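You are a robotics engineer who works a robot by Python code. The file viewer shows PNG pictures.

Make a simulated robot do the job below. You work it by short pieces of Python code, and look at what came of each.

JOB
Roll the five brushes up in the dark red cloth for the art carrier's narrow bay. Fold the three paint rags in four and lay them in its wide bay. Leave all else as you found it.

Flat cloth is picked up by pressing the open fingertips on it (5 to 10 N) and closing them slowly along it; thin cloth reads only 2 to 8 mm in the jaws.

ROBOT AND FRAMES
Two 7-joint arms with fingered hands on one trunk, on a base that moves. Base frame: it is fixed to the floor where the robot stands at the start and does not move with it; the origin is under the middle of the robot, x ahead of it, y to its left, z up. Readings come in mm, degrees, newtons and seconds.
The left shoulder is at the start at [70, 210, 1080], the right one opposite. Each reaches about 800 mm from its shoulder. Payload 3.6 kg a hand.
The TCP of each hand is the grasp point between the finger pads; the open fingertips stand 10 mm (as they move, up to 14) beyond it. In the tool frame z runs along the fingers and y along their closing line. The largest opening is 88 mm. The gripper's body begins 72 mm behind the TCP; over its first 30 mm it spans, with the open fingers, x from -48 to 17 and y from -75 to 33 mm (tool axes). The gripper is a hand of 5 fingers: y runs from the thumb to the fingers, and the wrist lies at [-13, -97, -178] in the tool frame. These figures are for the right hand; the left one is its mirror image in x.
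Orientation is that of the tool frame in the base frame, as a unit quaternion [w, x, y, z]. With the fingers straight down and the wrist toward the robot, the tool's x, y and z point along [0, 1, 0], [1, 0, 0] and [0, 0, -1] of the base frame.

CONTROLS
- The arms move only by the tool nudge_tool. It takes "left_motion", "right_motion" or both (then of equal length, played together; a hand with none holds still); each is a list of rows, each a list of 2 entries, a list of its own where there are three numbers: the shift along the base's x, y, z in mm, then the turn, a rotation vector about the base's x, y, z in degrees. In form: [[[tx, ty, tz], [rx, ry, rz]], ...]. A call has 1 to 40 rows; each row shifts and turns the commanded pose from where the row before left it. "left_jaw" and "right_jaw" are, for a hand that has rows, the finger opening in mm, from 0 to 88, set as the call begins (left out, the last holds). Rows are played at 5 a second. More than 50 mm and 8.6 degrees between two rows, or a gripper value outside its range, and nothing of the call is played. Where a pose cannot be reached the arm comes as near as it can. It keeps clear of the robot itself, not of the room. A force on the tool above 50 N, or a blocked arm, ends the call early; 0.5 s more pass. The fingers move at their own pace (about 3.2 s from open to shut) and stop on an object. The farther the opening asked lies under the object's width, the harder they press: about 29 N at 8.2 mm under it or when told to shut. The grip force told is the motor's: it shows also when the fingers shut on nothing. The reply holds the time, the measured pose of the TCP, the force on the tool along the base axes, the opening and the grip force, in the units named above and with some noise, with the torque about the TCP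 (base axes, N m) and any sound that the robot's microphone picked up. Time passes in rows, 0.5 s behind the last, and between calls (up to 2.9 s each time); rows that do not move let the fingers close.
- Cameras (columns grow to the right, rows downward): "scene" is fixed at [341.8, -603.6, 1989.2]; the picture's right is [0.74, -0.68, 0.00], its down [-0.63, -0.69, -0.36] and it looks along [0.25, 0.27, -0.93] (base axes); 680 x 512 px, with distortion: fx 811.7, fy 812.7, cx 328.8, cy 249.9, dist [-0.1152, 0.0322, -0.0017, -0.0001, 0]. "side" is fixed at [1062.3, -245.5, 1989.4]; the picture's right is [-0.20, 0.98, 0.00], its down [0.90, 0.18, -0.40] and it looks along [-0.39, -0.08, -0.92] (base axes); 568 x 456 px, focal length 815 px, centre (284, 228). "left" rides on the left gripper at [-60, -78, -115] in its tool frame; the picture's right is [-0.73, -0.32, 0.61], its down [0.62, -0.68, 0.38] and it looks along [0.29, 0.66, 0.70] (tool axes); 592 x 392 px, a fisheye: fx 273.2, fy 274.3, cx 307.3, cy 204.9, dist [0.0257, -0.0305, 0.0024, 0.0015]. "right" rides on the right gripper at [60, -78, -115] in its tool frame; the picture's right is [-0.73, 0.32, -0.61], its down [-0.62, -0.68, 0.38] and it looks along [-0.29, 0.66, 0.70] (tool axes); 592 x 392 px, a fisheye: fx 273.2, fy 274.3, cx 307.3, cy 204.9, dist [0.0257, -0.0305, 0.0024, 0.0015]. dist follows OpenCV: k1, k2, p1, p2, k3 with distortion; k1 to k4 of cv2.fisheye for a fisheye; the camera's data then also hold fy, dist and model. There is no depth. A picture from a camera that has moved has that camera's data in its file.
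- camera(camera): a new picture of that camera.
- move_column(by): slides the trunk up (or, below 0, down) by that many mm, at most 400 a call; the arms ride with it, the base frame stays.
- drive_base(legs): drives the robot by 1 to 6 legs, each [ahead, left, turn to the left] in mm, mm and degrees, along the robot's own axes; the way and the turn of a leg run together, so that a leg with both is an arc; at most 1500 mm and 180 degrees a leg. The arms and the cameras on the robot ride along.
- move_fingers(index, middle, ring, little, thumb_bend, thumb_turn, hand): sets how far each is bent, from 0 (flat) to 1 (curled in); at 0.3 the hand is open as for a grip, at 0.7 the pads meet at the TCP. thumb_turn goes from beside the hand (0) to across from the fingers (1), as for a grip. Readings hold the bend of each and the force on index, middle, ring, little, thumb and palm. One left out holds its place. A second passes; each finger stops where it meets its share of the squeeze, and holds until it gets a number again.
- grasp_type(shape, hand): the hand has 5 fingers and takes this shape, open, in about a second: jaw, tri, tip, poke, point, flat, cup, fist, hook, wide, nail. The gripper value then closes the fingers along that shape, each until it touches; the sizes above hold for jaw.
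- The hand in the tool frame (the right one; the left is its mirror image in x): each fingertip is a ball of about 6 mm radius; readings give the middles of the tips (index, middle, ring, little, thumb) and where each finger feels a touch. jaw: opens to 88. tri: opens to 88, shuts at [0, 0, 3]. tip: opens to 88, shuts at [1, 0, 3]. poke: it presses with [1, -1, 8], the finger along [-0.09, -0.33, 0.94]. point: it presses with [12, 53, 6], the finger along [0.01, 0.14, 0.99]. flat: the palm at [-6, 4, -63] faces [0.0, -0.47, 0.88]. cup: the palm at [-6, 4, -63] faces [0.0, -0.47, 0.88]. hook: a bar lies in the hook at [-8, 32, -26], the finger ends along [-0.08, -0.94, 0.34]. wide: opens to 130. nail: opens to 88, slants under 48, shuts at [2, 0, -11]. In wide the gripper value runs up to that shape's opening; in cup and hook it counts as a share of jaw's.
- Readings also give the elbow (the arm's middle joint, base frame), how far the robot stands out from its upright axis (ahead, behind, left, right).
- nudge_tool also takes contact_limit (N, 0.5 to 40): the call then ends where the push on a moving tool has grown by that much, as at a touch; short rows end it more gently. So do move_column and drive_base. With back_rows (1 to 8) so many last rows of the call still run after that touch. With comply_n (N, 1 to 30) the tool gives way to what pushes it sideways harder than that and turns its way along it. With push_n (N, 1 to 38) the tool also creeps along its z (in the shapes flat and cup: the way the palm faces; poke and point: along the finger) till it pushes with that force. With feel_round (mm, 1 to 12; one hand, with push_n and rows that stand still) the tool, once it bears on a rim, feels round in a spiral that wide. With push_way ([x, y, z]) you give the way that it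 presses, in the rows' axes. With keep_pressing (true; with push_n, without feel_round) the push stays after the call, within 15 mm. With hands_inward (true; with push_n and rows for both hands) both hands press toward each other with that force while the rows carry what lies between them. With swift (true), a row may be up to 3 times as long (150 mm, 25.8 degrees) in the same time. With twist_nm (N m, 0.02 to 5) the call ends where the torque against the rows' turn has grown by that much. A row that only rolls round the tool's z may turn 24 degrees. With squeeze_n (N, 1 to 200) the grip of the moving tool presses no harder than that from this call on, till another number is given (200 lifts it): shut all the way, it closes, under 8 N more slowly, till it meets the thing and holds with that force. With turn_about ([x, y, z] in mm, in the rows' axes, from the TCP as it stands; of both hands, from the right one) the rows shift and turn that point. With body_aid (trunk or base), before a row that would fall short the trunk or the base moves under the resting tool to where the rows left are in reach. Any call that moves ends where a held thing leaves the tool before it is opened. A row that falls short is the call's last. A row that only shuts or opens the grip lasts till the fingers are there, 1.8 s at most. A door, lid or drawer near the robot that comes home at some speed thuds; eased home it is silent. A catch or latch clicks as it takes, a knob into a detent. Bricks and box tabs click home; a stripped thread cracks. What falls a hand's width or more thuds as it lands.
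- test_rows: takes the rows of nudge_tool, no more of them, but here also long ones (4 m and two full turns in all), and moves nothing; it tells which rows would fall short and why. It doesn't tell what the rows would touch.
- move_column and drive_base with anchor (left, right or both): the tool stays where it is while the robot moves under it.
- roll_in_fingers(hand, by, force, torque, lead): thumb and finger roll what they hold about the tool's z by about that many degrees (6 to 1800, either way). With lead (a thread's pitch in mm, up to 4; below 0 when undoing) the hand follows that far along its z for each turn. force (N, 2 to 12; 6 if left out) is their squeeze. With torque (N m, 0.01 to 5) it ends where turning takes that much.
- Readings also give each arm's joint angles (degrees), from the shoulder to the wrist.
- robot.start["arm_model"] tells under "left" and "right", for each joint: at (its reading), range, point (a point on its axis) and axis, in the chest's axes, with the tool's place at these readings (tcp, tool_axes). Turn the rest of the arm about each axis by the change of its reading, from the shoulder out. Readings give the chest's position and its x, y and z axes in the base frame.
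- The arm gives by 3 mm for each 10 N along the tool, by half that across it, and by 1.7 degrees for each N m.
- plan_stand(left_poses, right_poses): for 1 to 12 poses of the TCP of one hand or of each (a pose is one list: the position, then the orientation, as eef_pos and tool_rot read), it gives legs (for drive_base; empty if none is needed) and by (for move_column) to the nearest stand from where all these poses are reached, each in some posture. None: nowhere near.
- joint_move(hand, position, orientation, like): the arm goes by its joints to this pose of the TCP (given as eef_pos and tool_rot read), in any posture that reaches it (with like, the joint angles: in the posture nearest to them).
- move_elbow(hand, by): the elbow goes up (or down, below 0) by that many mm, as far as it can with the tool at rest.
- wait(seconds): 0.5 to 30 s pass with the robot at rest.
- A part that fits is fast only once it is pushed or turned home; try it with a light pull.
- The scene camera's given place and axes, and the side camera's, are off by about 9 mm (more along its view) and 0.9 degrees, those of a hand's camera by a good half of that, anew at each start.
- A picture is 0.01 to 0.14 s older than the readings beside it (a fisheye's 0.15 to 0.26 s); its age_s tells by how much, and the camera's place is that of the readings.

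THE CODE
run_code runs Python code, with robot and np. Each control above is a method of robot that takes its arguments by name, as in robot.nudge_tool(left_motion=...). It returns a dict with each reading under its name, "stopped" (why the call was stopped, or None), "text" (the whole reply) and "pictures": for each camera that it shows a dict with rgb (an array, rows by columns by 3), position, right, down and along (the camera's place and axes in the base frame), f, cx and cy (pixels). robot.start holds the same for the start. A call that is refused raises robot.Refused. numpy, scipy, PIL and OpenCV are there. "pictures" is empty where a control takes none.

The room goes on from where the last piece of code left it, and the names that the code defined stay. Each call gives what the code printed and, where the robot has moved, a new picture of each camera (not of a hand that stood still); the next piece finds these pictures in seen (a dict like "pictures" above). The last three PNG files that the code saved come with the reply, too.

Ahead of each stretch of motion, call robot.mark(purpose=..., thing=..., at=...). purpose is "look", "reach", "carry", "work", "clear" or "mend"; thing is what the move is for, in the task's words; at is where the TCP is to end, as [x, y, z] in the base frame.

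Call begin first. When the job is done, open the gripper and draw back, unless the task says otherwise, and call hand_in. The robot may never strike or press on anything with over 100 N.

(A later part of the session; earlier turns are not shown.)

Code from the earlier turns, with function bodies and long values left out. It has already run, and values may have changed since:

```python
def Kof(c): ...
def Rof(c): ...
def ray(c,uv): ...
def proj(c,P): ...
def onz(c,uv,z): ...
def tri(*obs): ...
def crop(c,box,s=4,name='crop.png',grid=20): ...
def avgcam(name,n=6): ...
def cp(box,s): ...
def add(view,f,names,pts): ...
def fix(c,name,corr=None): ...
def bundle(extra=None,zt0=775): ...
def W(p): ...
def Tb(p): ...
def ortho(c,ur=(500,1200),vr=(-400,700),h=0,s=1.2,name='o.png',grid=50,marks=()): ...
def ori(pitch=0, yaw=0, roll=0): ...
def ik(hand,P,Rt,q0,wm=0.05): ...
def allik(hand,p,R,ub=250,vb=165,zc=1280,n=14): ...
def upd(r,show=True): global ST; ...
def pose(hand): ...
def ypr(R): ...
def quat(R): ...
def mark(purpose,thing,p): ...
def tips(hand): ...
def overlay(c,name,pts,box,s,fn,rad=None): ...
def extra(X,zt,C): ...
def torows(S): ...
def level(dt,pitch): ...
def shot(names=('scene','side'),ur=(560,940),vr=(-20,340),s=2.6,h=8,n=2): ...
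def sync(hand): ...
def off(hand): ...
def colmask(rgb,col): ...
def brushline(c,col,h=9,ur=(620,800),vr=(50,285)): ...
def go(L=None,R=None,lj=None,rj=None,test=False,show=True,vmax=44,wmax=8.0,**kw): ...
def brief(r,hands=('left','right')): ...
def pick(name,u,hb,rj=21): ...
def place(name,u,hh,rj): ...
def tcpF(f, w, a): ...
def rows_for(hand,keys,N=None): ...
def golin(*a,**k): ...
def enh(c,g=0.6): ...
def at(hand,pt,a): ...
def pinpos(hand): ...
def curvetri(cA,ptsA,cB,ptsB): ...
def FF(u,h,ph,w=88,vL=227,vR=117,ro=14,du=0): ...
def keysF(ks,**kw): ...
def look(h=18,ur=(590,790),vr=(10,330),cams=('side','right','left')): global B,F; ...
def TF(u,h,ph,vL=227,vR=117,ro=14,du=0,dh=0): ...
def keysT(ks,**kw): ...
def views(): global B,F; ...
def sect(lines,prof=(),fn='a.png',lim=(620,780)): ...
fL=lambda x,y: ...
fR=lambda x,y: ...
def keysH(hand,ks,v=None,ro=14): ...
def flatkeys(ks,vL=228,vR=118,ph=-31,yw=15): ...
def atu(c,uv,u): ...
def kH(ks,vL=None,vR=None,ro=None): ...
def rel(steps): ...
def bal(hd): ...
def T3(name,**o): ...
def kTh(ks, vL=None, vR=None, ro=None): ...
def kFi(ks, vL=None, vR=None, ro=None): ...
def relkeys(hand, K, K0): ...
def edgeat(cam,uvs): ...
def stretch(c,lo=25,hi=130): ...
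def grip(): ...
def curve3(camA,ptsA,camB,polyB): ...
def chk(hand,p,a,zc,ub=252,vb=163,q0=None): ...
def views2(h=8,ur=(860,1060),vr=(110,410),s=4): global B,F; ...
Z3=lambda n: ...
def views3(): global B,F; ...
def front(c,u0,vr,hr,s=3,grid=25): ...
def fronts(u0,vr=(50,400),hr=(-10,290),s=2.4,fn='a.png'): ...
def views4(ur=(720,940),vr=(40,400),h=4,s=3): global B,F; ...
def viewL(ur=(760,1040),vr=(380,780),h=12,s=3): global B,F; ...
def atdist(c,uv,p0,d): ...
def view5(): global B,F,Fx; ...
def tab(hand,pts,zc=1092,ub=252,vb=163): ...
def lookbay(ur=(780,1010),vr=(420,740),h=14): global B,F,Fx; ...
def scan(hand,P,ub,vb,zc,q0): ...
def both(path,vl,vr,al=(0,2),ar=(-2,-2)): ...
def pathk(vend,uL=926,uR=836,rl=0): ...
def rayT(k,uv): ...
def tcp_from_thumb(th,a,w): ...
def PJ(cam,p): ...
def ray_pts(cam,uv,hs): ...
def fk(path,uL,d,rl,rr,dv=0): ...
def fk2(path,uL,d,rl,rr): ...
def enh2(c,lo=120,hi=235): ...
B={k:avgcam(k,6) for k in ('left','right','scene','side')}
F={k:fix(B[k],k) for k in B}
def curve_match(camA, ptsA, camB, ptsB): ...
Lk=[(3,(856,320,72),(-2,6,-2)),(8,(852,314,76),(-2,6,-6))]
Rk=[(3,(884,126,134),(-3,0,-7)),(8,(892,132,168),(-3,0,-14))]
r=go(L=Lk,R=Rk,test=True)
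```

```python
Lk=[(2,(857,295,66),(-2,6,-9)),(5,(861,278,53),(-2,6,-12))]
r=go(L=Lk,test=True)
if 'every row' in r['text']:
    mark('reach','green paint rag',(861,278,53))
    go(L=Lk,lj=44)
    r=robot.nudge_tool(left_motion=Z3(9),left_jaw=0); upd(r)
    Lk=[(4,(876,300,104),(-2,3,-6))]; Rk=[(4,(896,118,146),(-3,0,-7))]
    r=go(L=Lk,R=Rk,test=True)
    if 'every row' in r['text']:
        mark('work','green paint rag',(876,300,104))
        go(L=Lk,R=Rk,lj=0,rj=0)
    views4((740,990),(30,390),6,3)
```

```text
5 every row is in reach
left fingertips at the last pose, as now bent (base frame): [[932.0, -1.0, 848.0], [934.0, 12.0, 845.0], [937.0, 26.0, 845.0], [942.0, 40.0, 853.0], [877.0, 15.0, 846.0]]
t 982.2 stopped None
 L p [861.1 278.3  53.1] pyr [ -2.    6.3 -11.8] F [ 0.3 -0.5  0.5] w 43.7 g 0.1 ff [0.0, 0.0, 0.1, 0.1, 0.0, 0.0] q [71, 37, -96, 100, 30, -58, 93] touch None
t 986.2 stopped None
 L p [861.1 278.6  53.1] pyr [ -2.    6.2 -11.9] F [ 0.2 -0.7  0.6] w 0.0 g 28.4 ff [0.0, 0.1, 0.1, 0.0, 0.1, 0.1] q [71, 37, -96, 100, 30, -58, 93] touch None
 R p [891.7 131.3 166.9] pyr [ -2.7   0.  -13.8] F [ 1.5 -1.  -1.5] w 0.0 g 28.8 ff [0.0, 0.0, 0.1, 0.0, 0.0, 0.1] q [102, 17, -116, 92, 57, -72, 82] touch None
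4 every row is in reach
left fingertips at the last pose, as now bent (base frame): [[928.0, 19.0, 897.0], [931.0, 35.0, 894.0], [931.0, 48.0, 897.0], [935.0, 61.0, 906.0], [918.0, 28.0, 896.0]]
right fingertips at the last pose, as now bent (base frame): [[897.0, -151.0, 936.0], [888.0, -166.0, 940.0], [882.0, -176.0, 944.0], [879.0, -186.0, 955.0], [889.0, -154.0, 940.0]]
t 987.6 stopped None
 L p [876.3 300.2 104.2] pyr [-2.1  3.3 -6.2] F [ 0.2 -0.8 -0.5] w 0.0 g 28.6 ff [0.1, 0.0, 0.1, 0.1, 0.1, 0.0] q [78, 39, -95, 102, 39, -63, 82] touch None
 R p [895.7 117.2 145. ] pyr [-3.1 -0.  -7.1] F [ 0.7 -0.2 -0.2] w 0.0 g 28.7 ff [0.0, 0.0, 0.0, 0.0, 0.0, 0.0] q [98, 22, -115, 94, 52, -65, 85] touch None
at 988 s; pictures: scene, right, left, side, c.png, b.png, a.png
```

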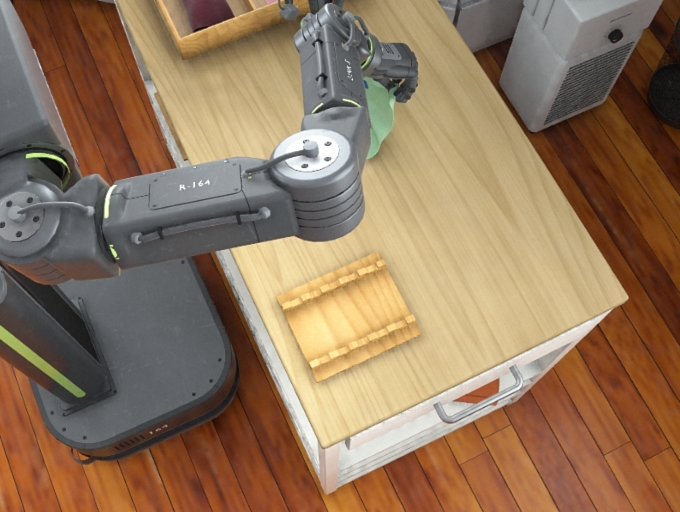

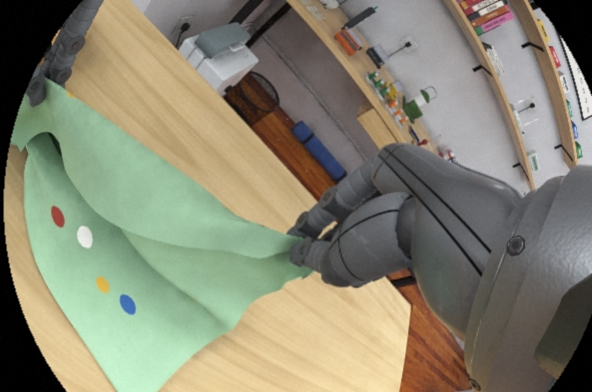

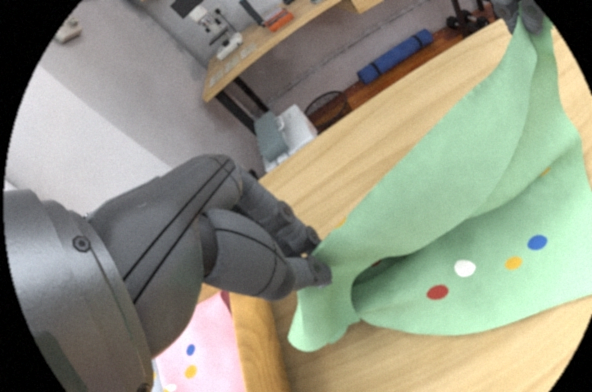

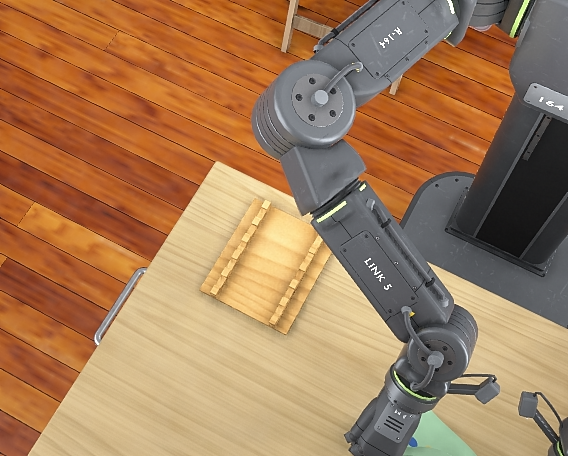

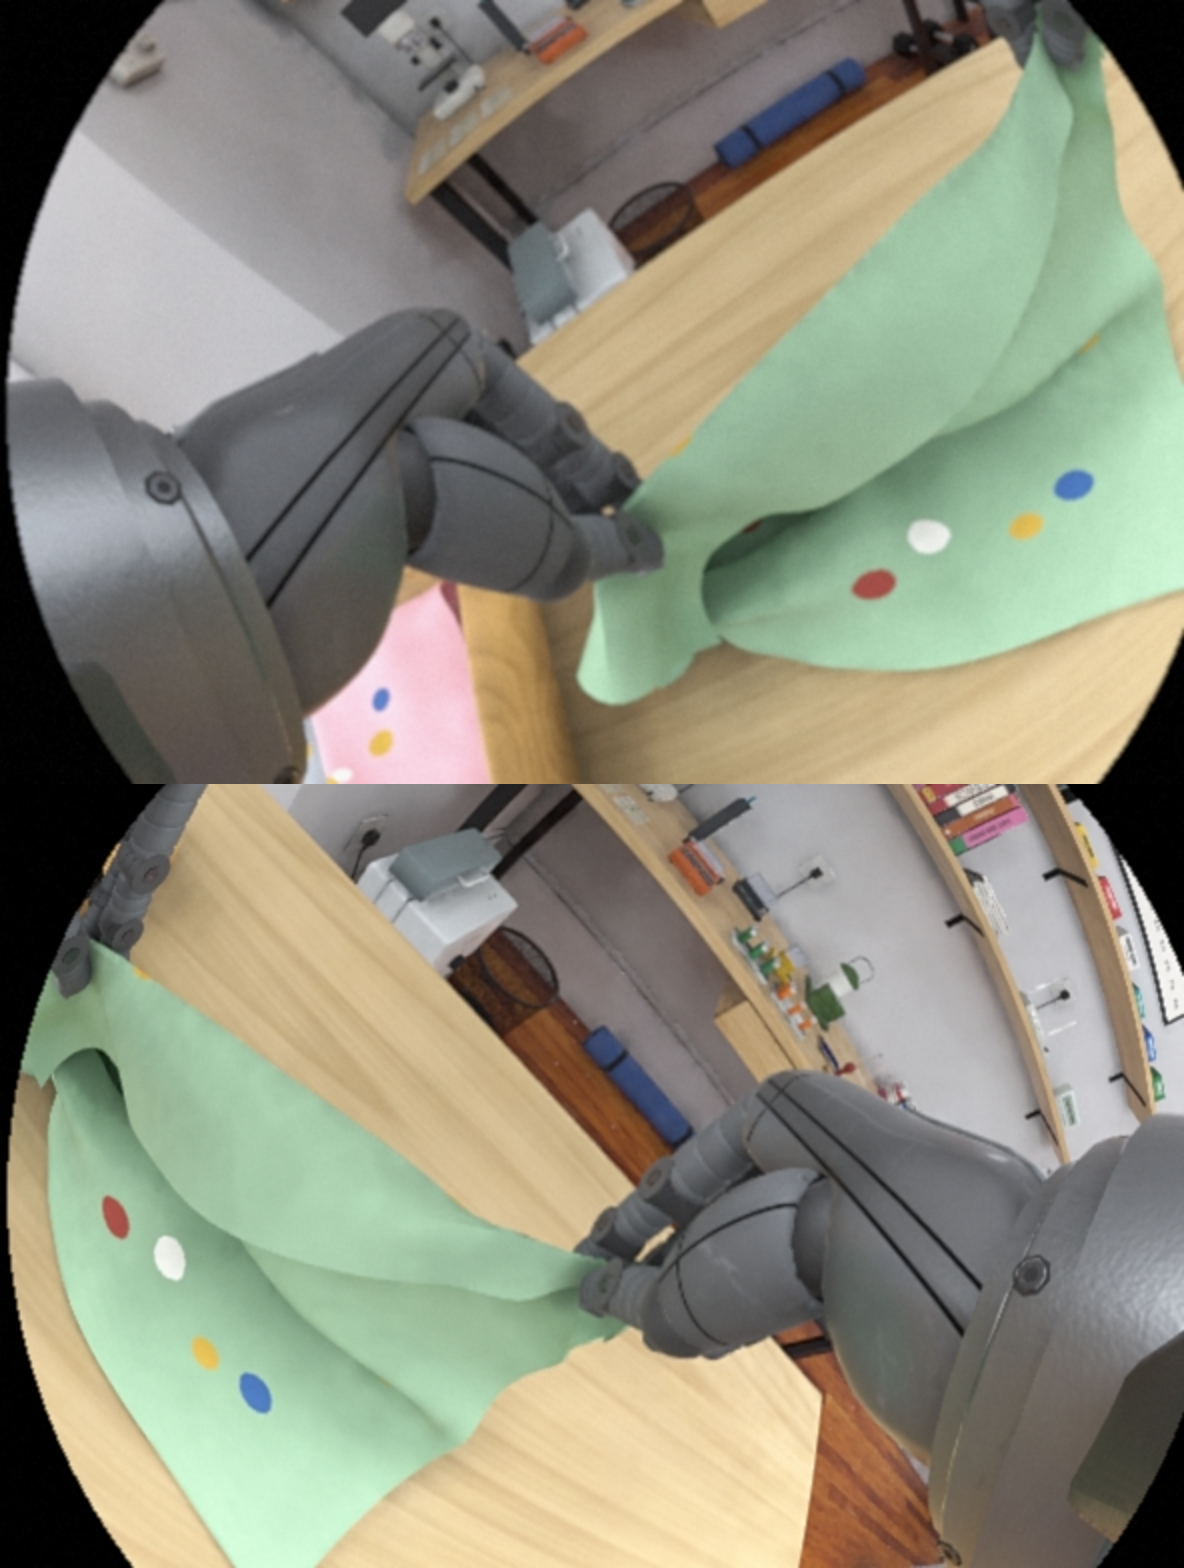

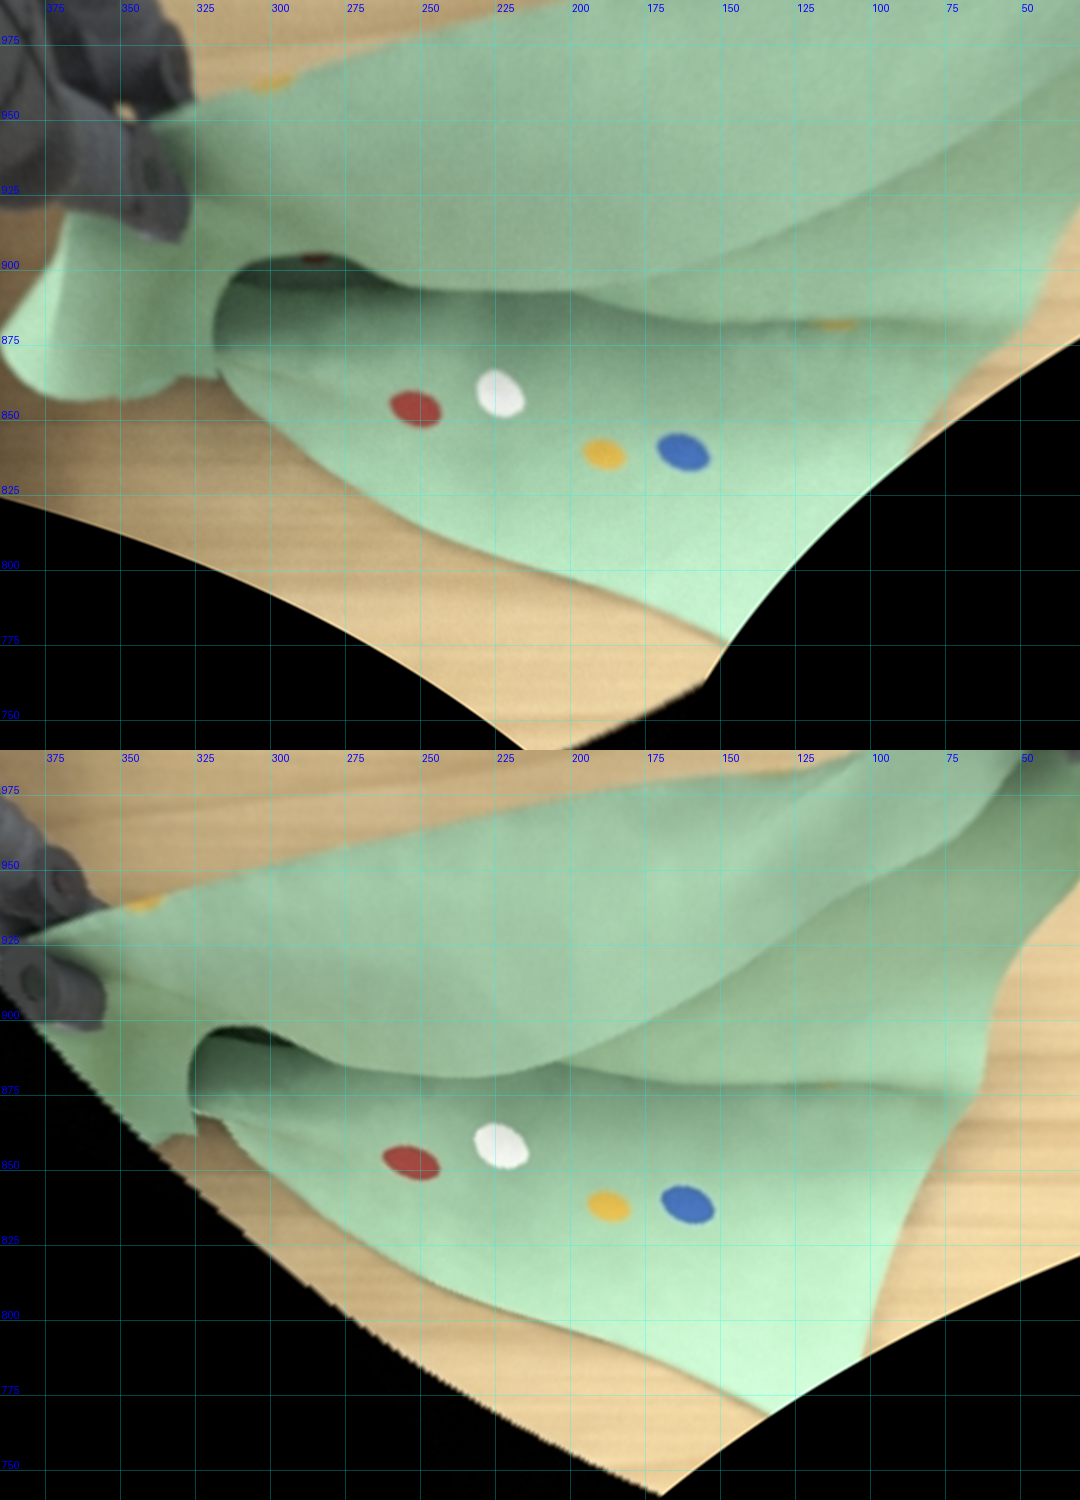

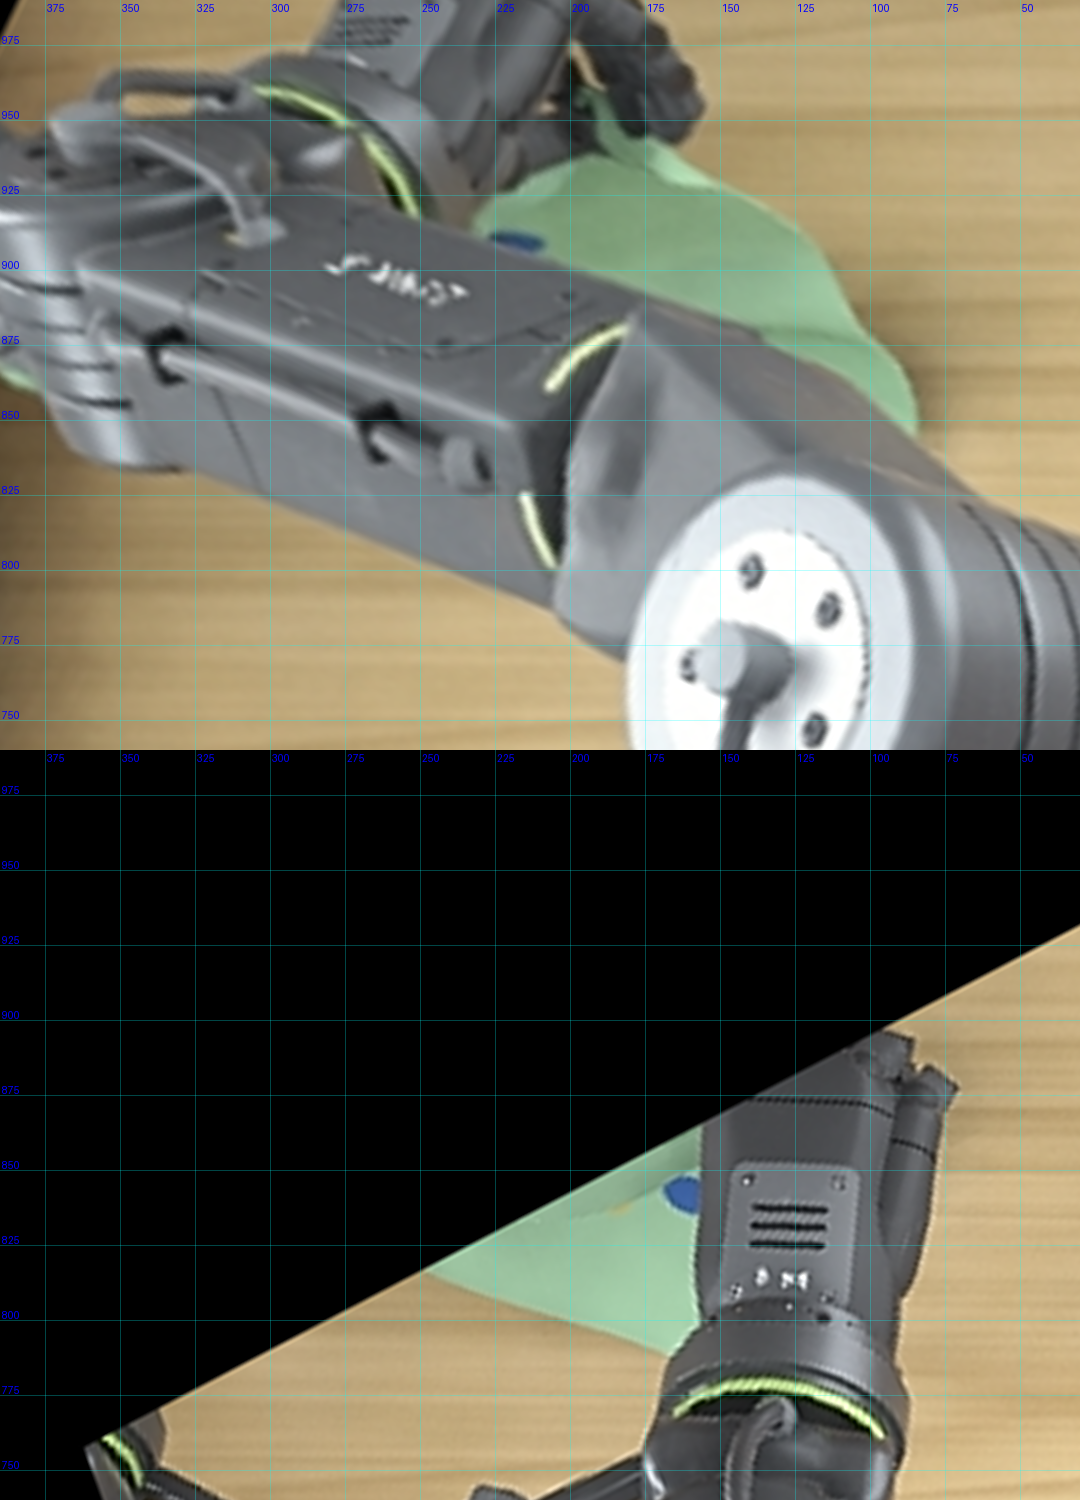

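```python
Lk=[(4,(925,297,185),(-2,1,-4)),(8,(978,292,250),(-2,0,-4))]; Rk=[(4,(935,106,212),(-3,0,-5)),(8,(978,99,272),(-2,0,-4))]
r=go(L=Lk,R=Rk,test=True)
if 'every row' in r['text']:
    mark('mend','green paint rag',(978,292,250))
    go(L=Lk,R=Rk,lj=0,rj=0)
    views3()
    crop(B['scene'],(250,0,520,220),4,'a.png',20)
```

```text
8 every row is in reach
left fingertips at the last pose, as now bent (base frame): [[1022.0, -19.0, 1043.0], [1026.0, -3.0, 1041.0], [1027.0, 10.0, 1044.0], [1031.0, 22.0, 1054.0], [1014.0, -10.0, 1042.0]]
right fingertips at the last pose, as now bent (base frame): [[970.0, -193.0, 1062.0], [961.0, -208.0, 1066.0], [955.0, -218.0, 1069.0], [952.0, -229.0, 1079.0], [961.0, -197.0, 1066.0]]
t 990.1 stopped None
 L p [978.4 292.2 250.3] pyr [-2.3  0.2 -4.1] F [ 0.4 -2.1 -0.3] w 0.0 g 29.3 ff [0.0, 0.0, 0.1, 0.0, 0.1, 0.1] q [92, 27, -88, 75, 62, -65, 55] touch None
 R p [977.9  98.3 271. ] pyr [-1.8  0.  -4.2] F [ 0.7  1.2 -0.7] w 0.0 g 28.8 ff [0.0, 0.0, 0.0, 0.1, 0.0, 0.1] q [105, 20, -106, 71, 72, -64, 57] touch None
at 991 s; pictures: scene, right, left, side, c.png, a.png
```

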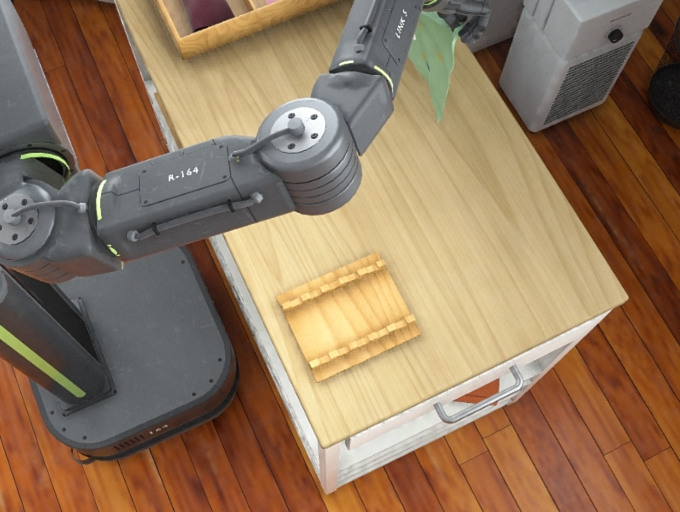

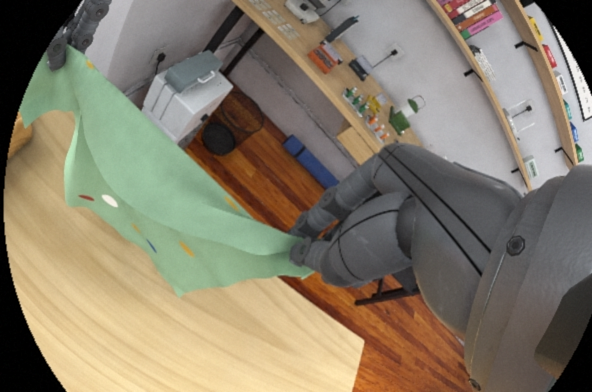

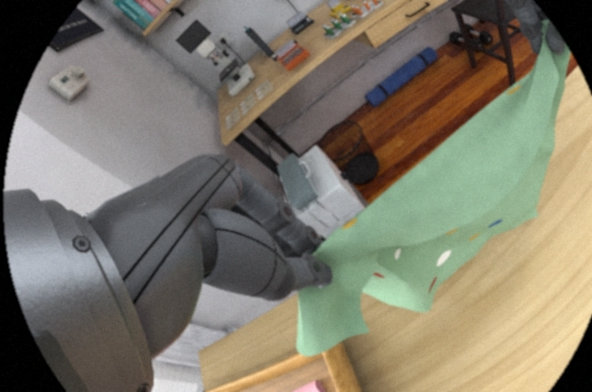

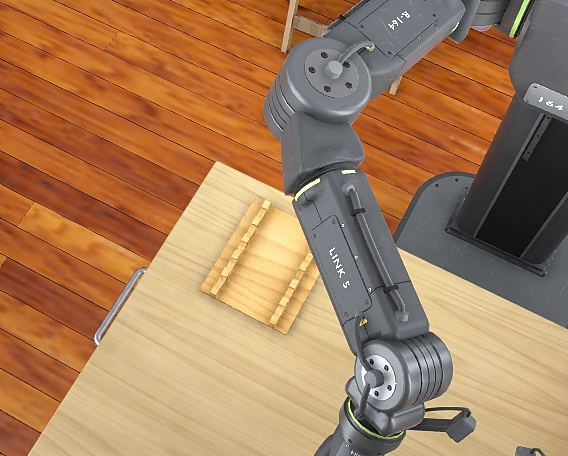

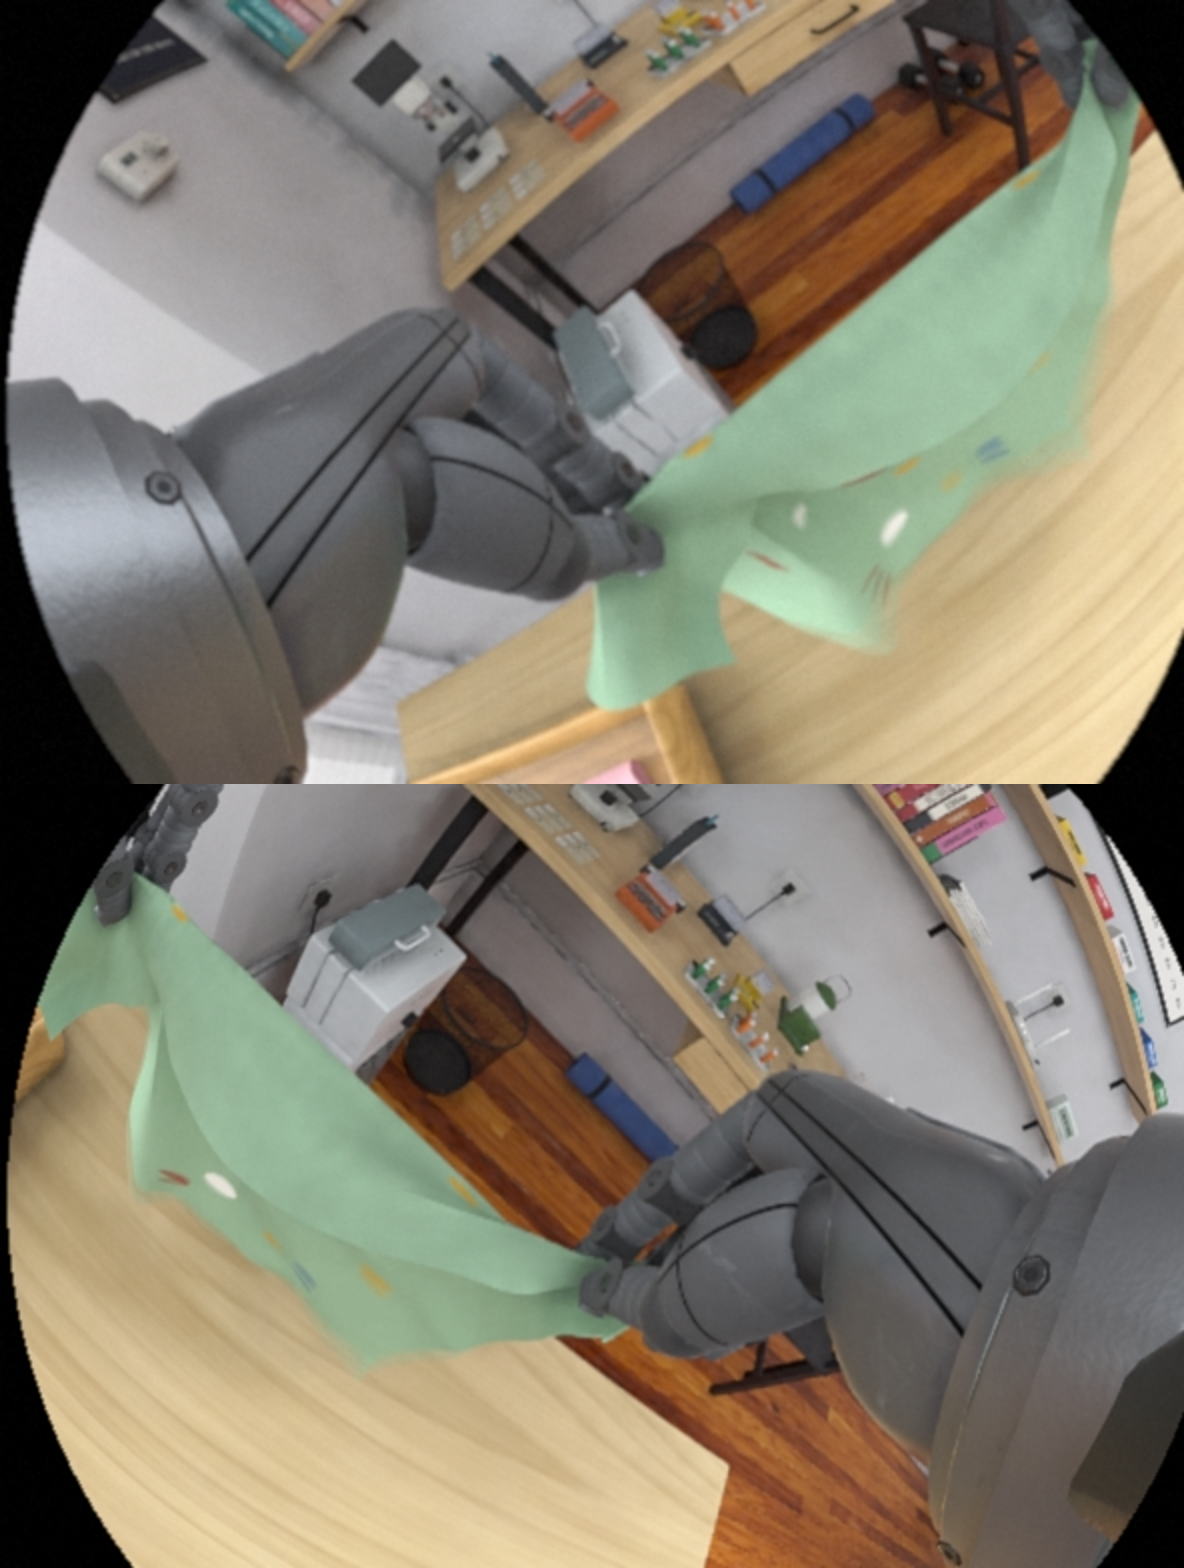

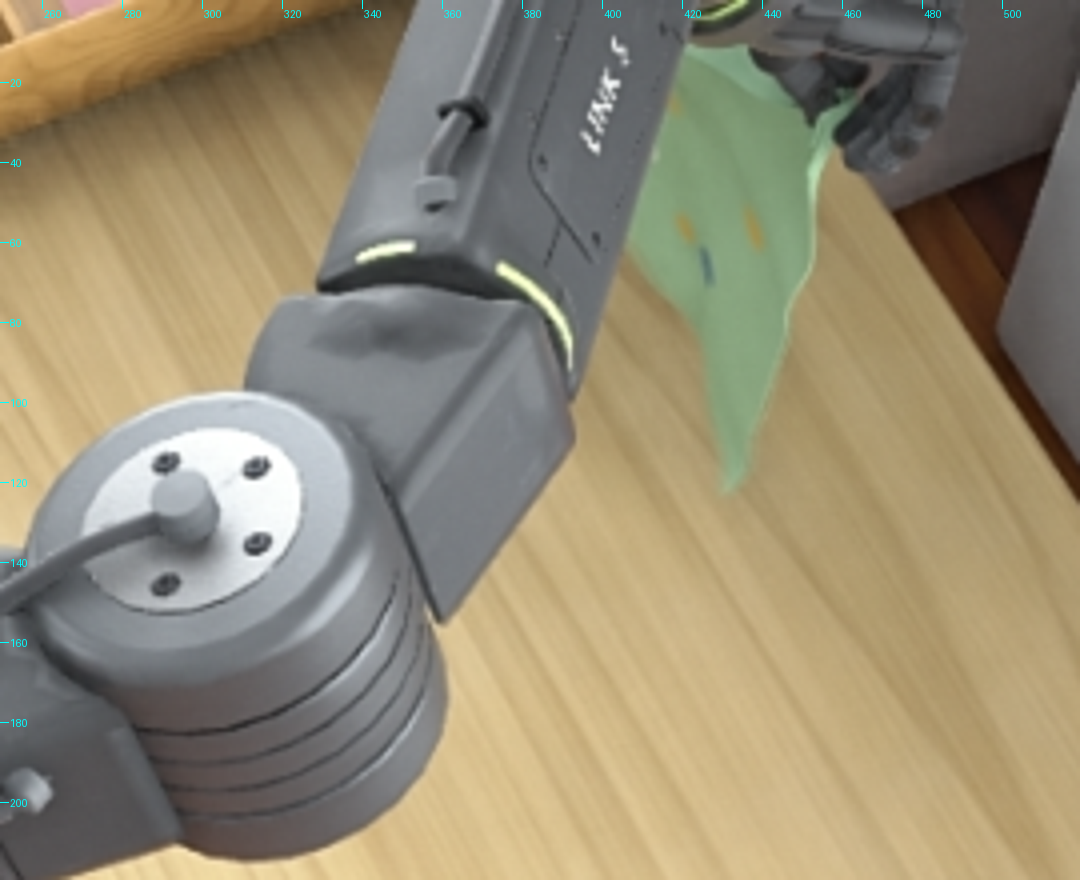

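```python
B={k:avgcam(k,2) for k in ('left','right','scene')}; F={k:fix(B[k],k) for k in B}; Fx=F
crop(enh2(B['left'],90,245),(270,130,592,392),4,'a.png',20)
crop(enh2(B['right'],90,245),(0,20,330,320),4,'b.png',20)
for nm,p in (('below L',(978,292,30)),('left corner nominal',(978,347,30)),('right corner nominal',(978,71,30))):
    print(nm,PJ('left',p),PJ('right',p),PJ('scene',p))
```

```text
below L [411.3 312.5] [ 64.8 190.8] [382.8  30.6]
left corner nominal [374.2 334.7] [ 41.3 162.3] [368.8   8.1]
right corner nominal [546.3 204. ] [193.  304.1] [443.4 128.3]
at 994 s; pictures: a.png, b.png
```

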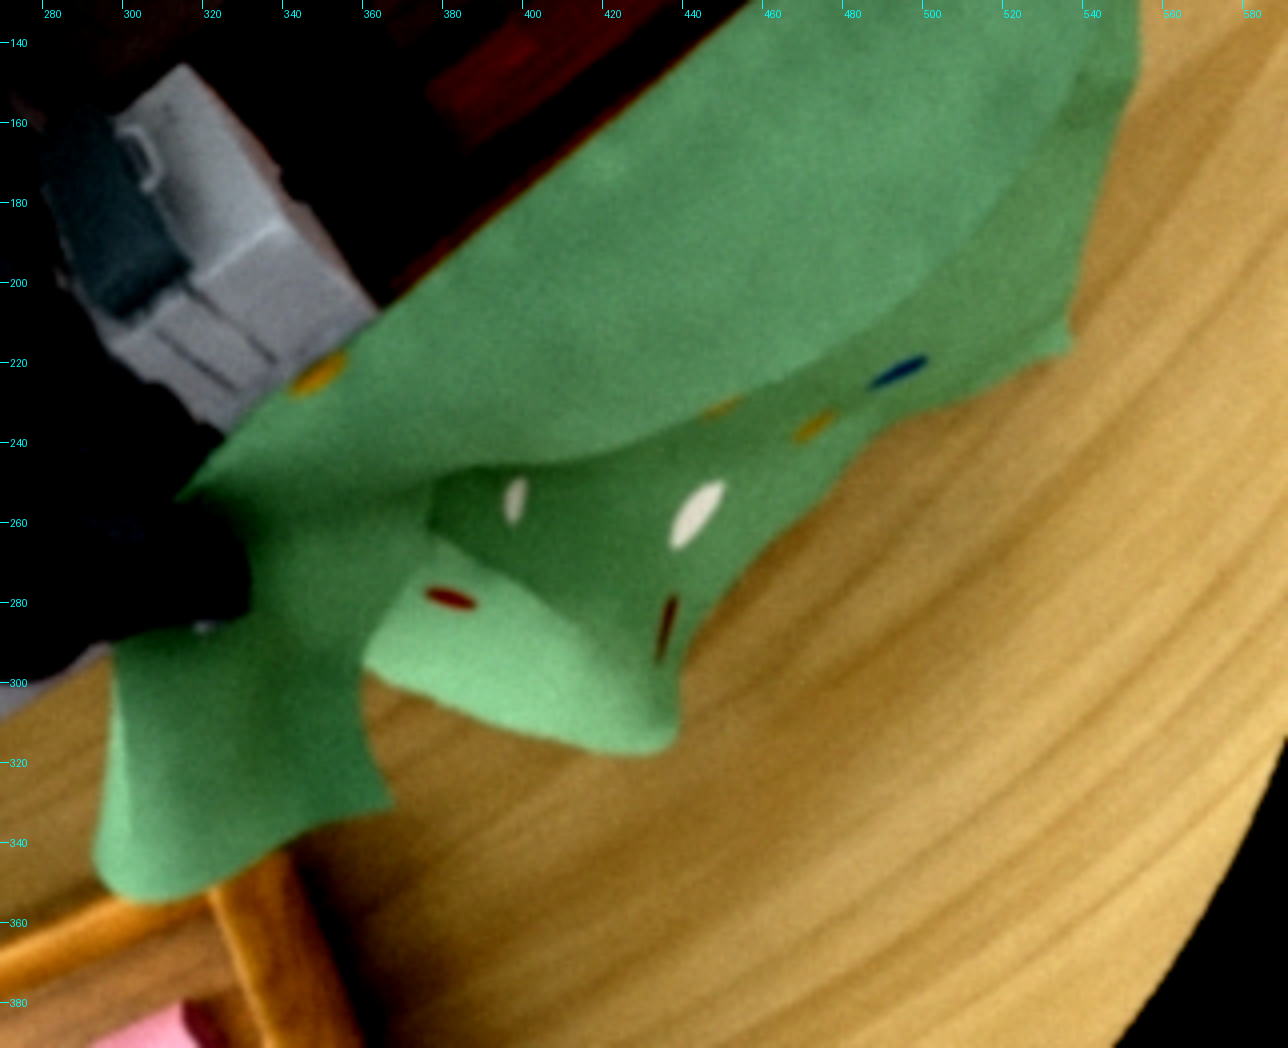

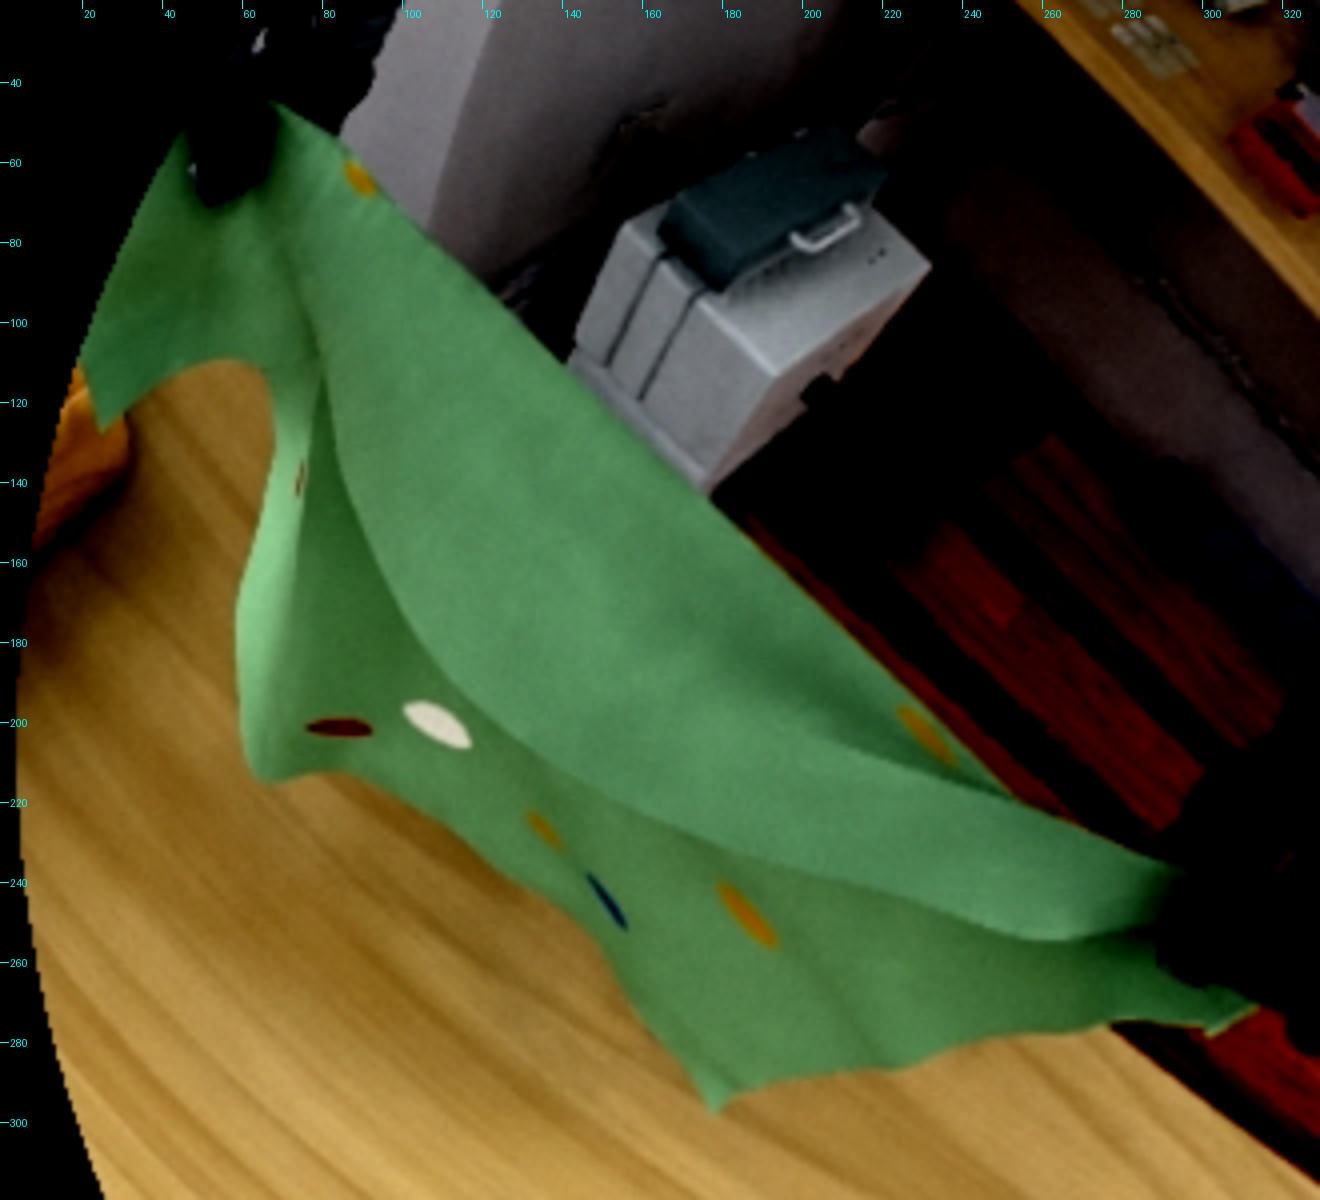

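```python
Rk=[(2,(998,100,250),(-2,0,-4)),(4,(975,98,218),(0,0,-4)),(7,(920,96,160),(5,0,-3)),(10,(860,95,108),(10,0,-2)),(13,(803,95,68),(16,0,0)),(15,(770,95,46),(20,-4,0))]
Lk=[(2,(998,292,230),(-2,0,-4)),(4,(975,290,198),(0,0,-4)),(7,(922,288,142),(5,0,-3)),(10,(867,286,98),(10,0,-2)),(13,(818,286,68),(16,0,0)),(15,(790,286,50),(20,0,0))]
r=go(L=Lk,R=Rk,test=True)
if 'every row' in r['text']:
    mark('mend','green paint rag',(790,286,50))
    go(L=Lk,R=Rk,lj=0,rj=0)
    views4((680,1040),(30,390),4,2.2)
```

```text
15 every row is in reach
left fingertips at the last pose, as now bent (base frame): [[840.0, 32.0, 841.0], [844.0, 48.0, 842.0], [846.0, 61.0, 846.0], [854.0, 71.0, 856.0], [832.0, 41.0, 845.0]]
right fingertips at the last pose, as now bent (base frame): [[769.0, -135.0, 834.0], [760.0, -150.0, 839.0], [753.0, -160.0, 841.0], [753.0, -173.0, 851.0], [762.0, -139.0, 841.0]]
t 997.6 stopped None
 L p [790.9 286.   50.3] pyr [19.7  0.2 -0.1] F [ 0.5 -2.2  0.4] w 0.0 g 28.7 ff [0.1, 0.1, 0.0, 0.0, 0.0, 0.0] q [76, 35, -99, 101, 58, -70, 74] touch None
 R p [769.5  94.2  45. ] pyr [19.9 -4.   0.1] F [ 1.6  0.8 -0.1] w 0.0 g 29.1 ff [0.0, 0.1, 0.0, 0.0, 0.0, 0.0] q [89, 32, -117, 105, 62, -62, 88] touch None
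at 998 s; pictures: scene, right, left, side, c.png, b.png, a.png
```

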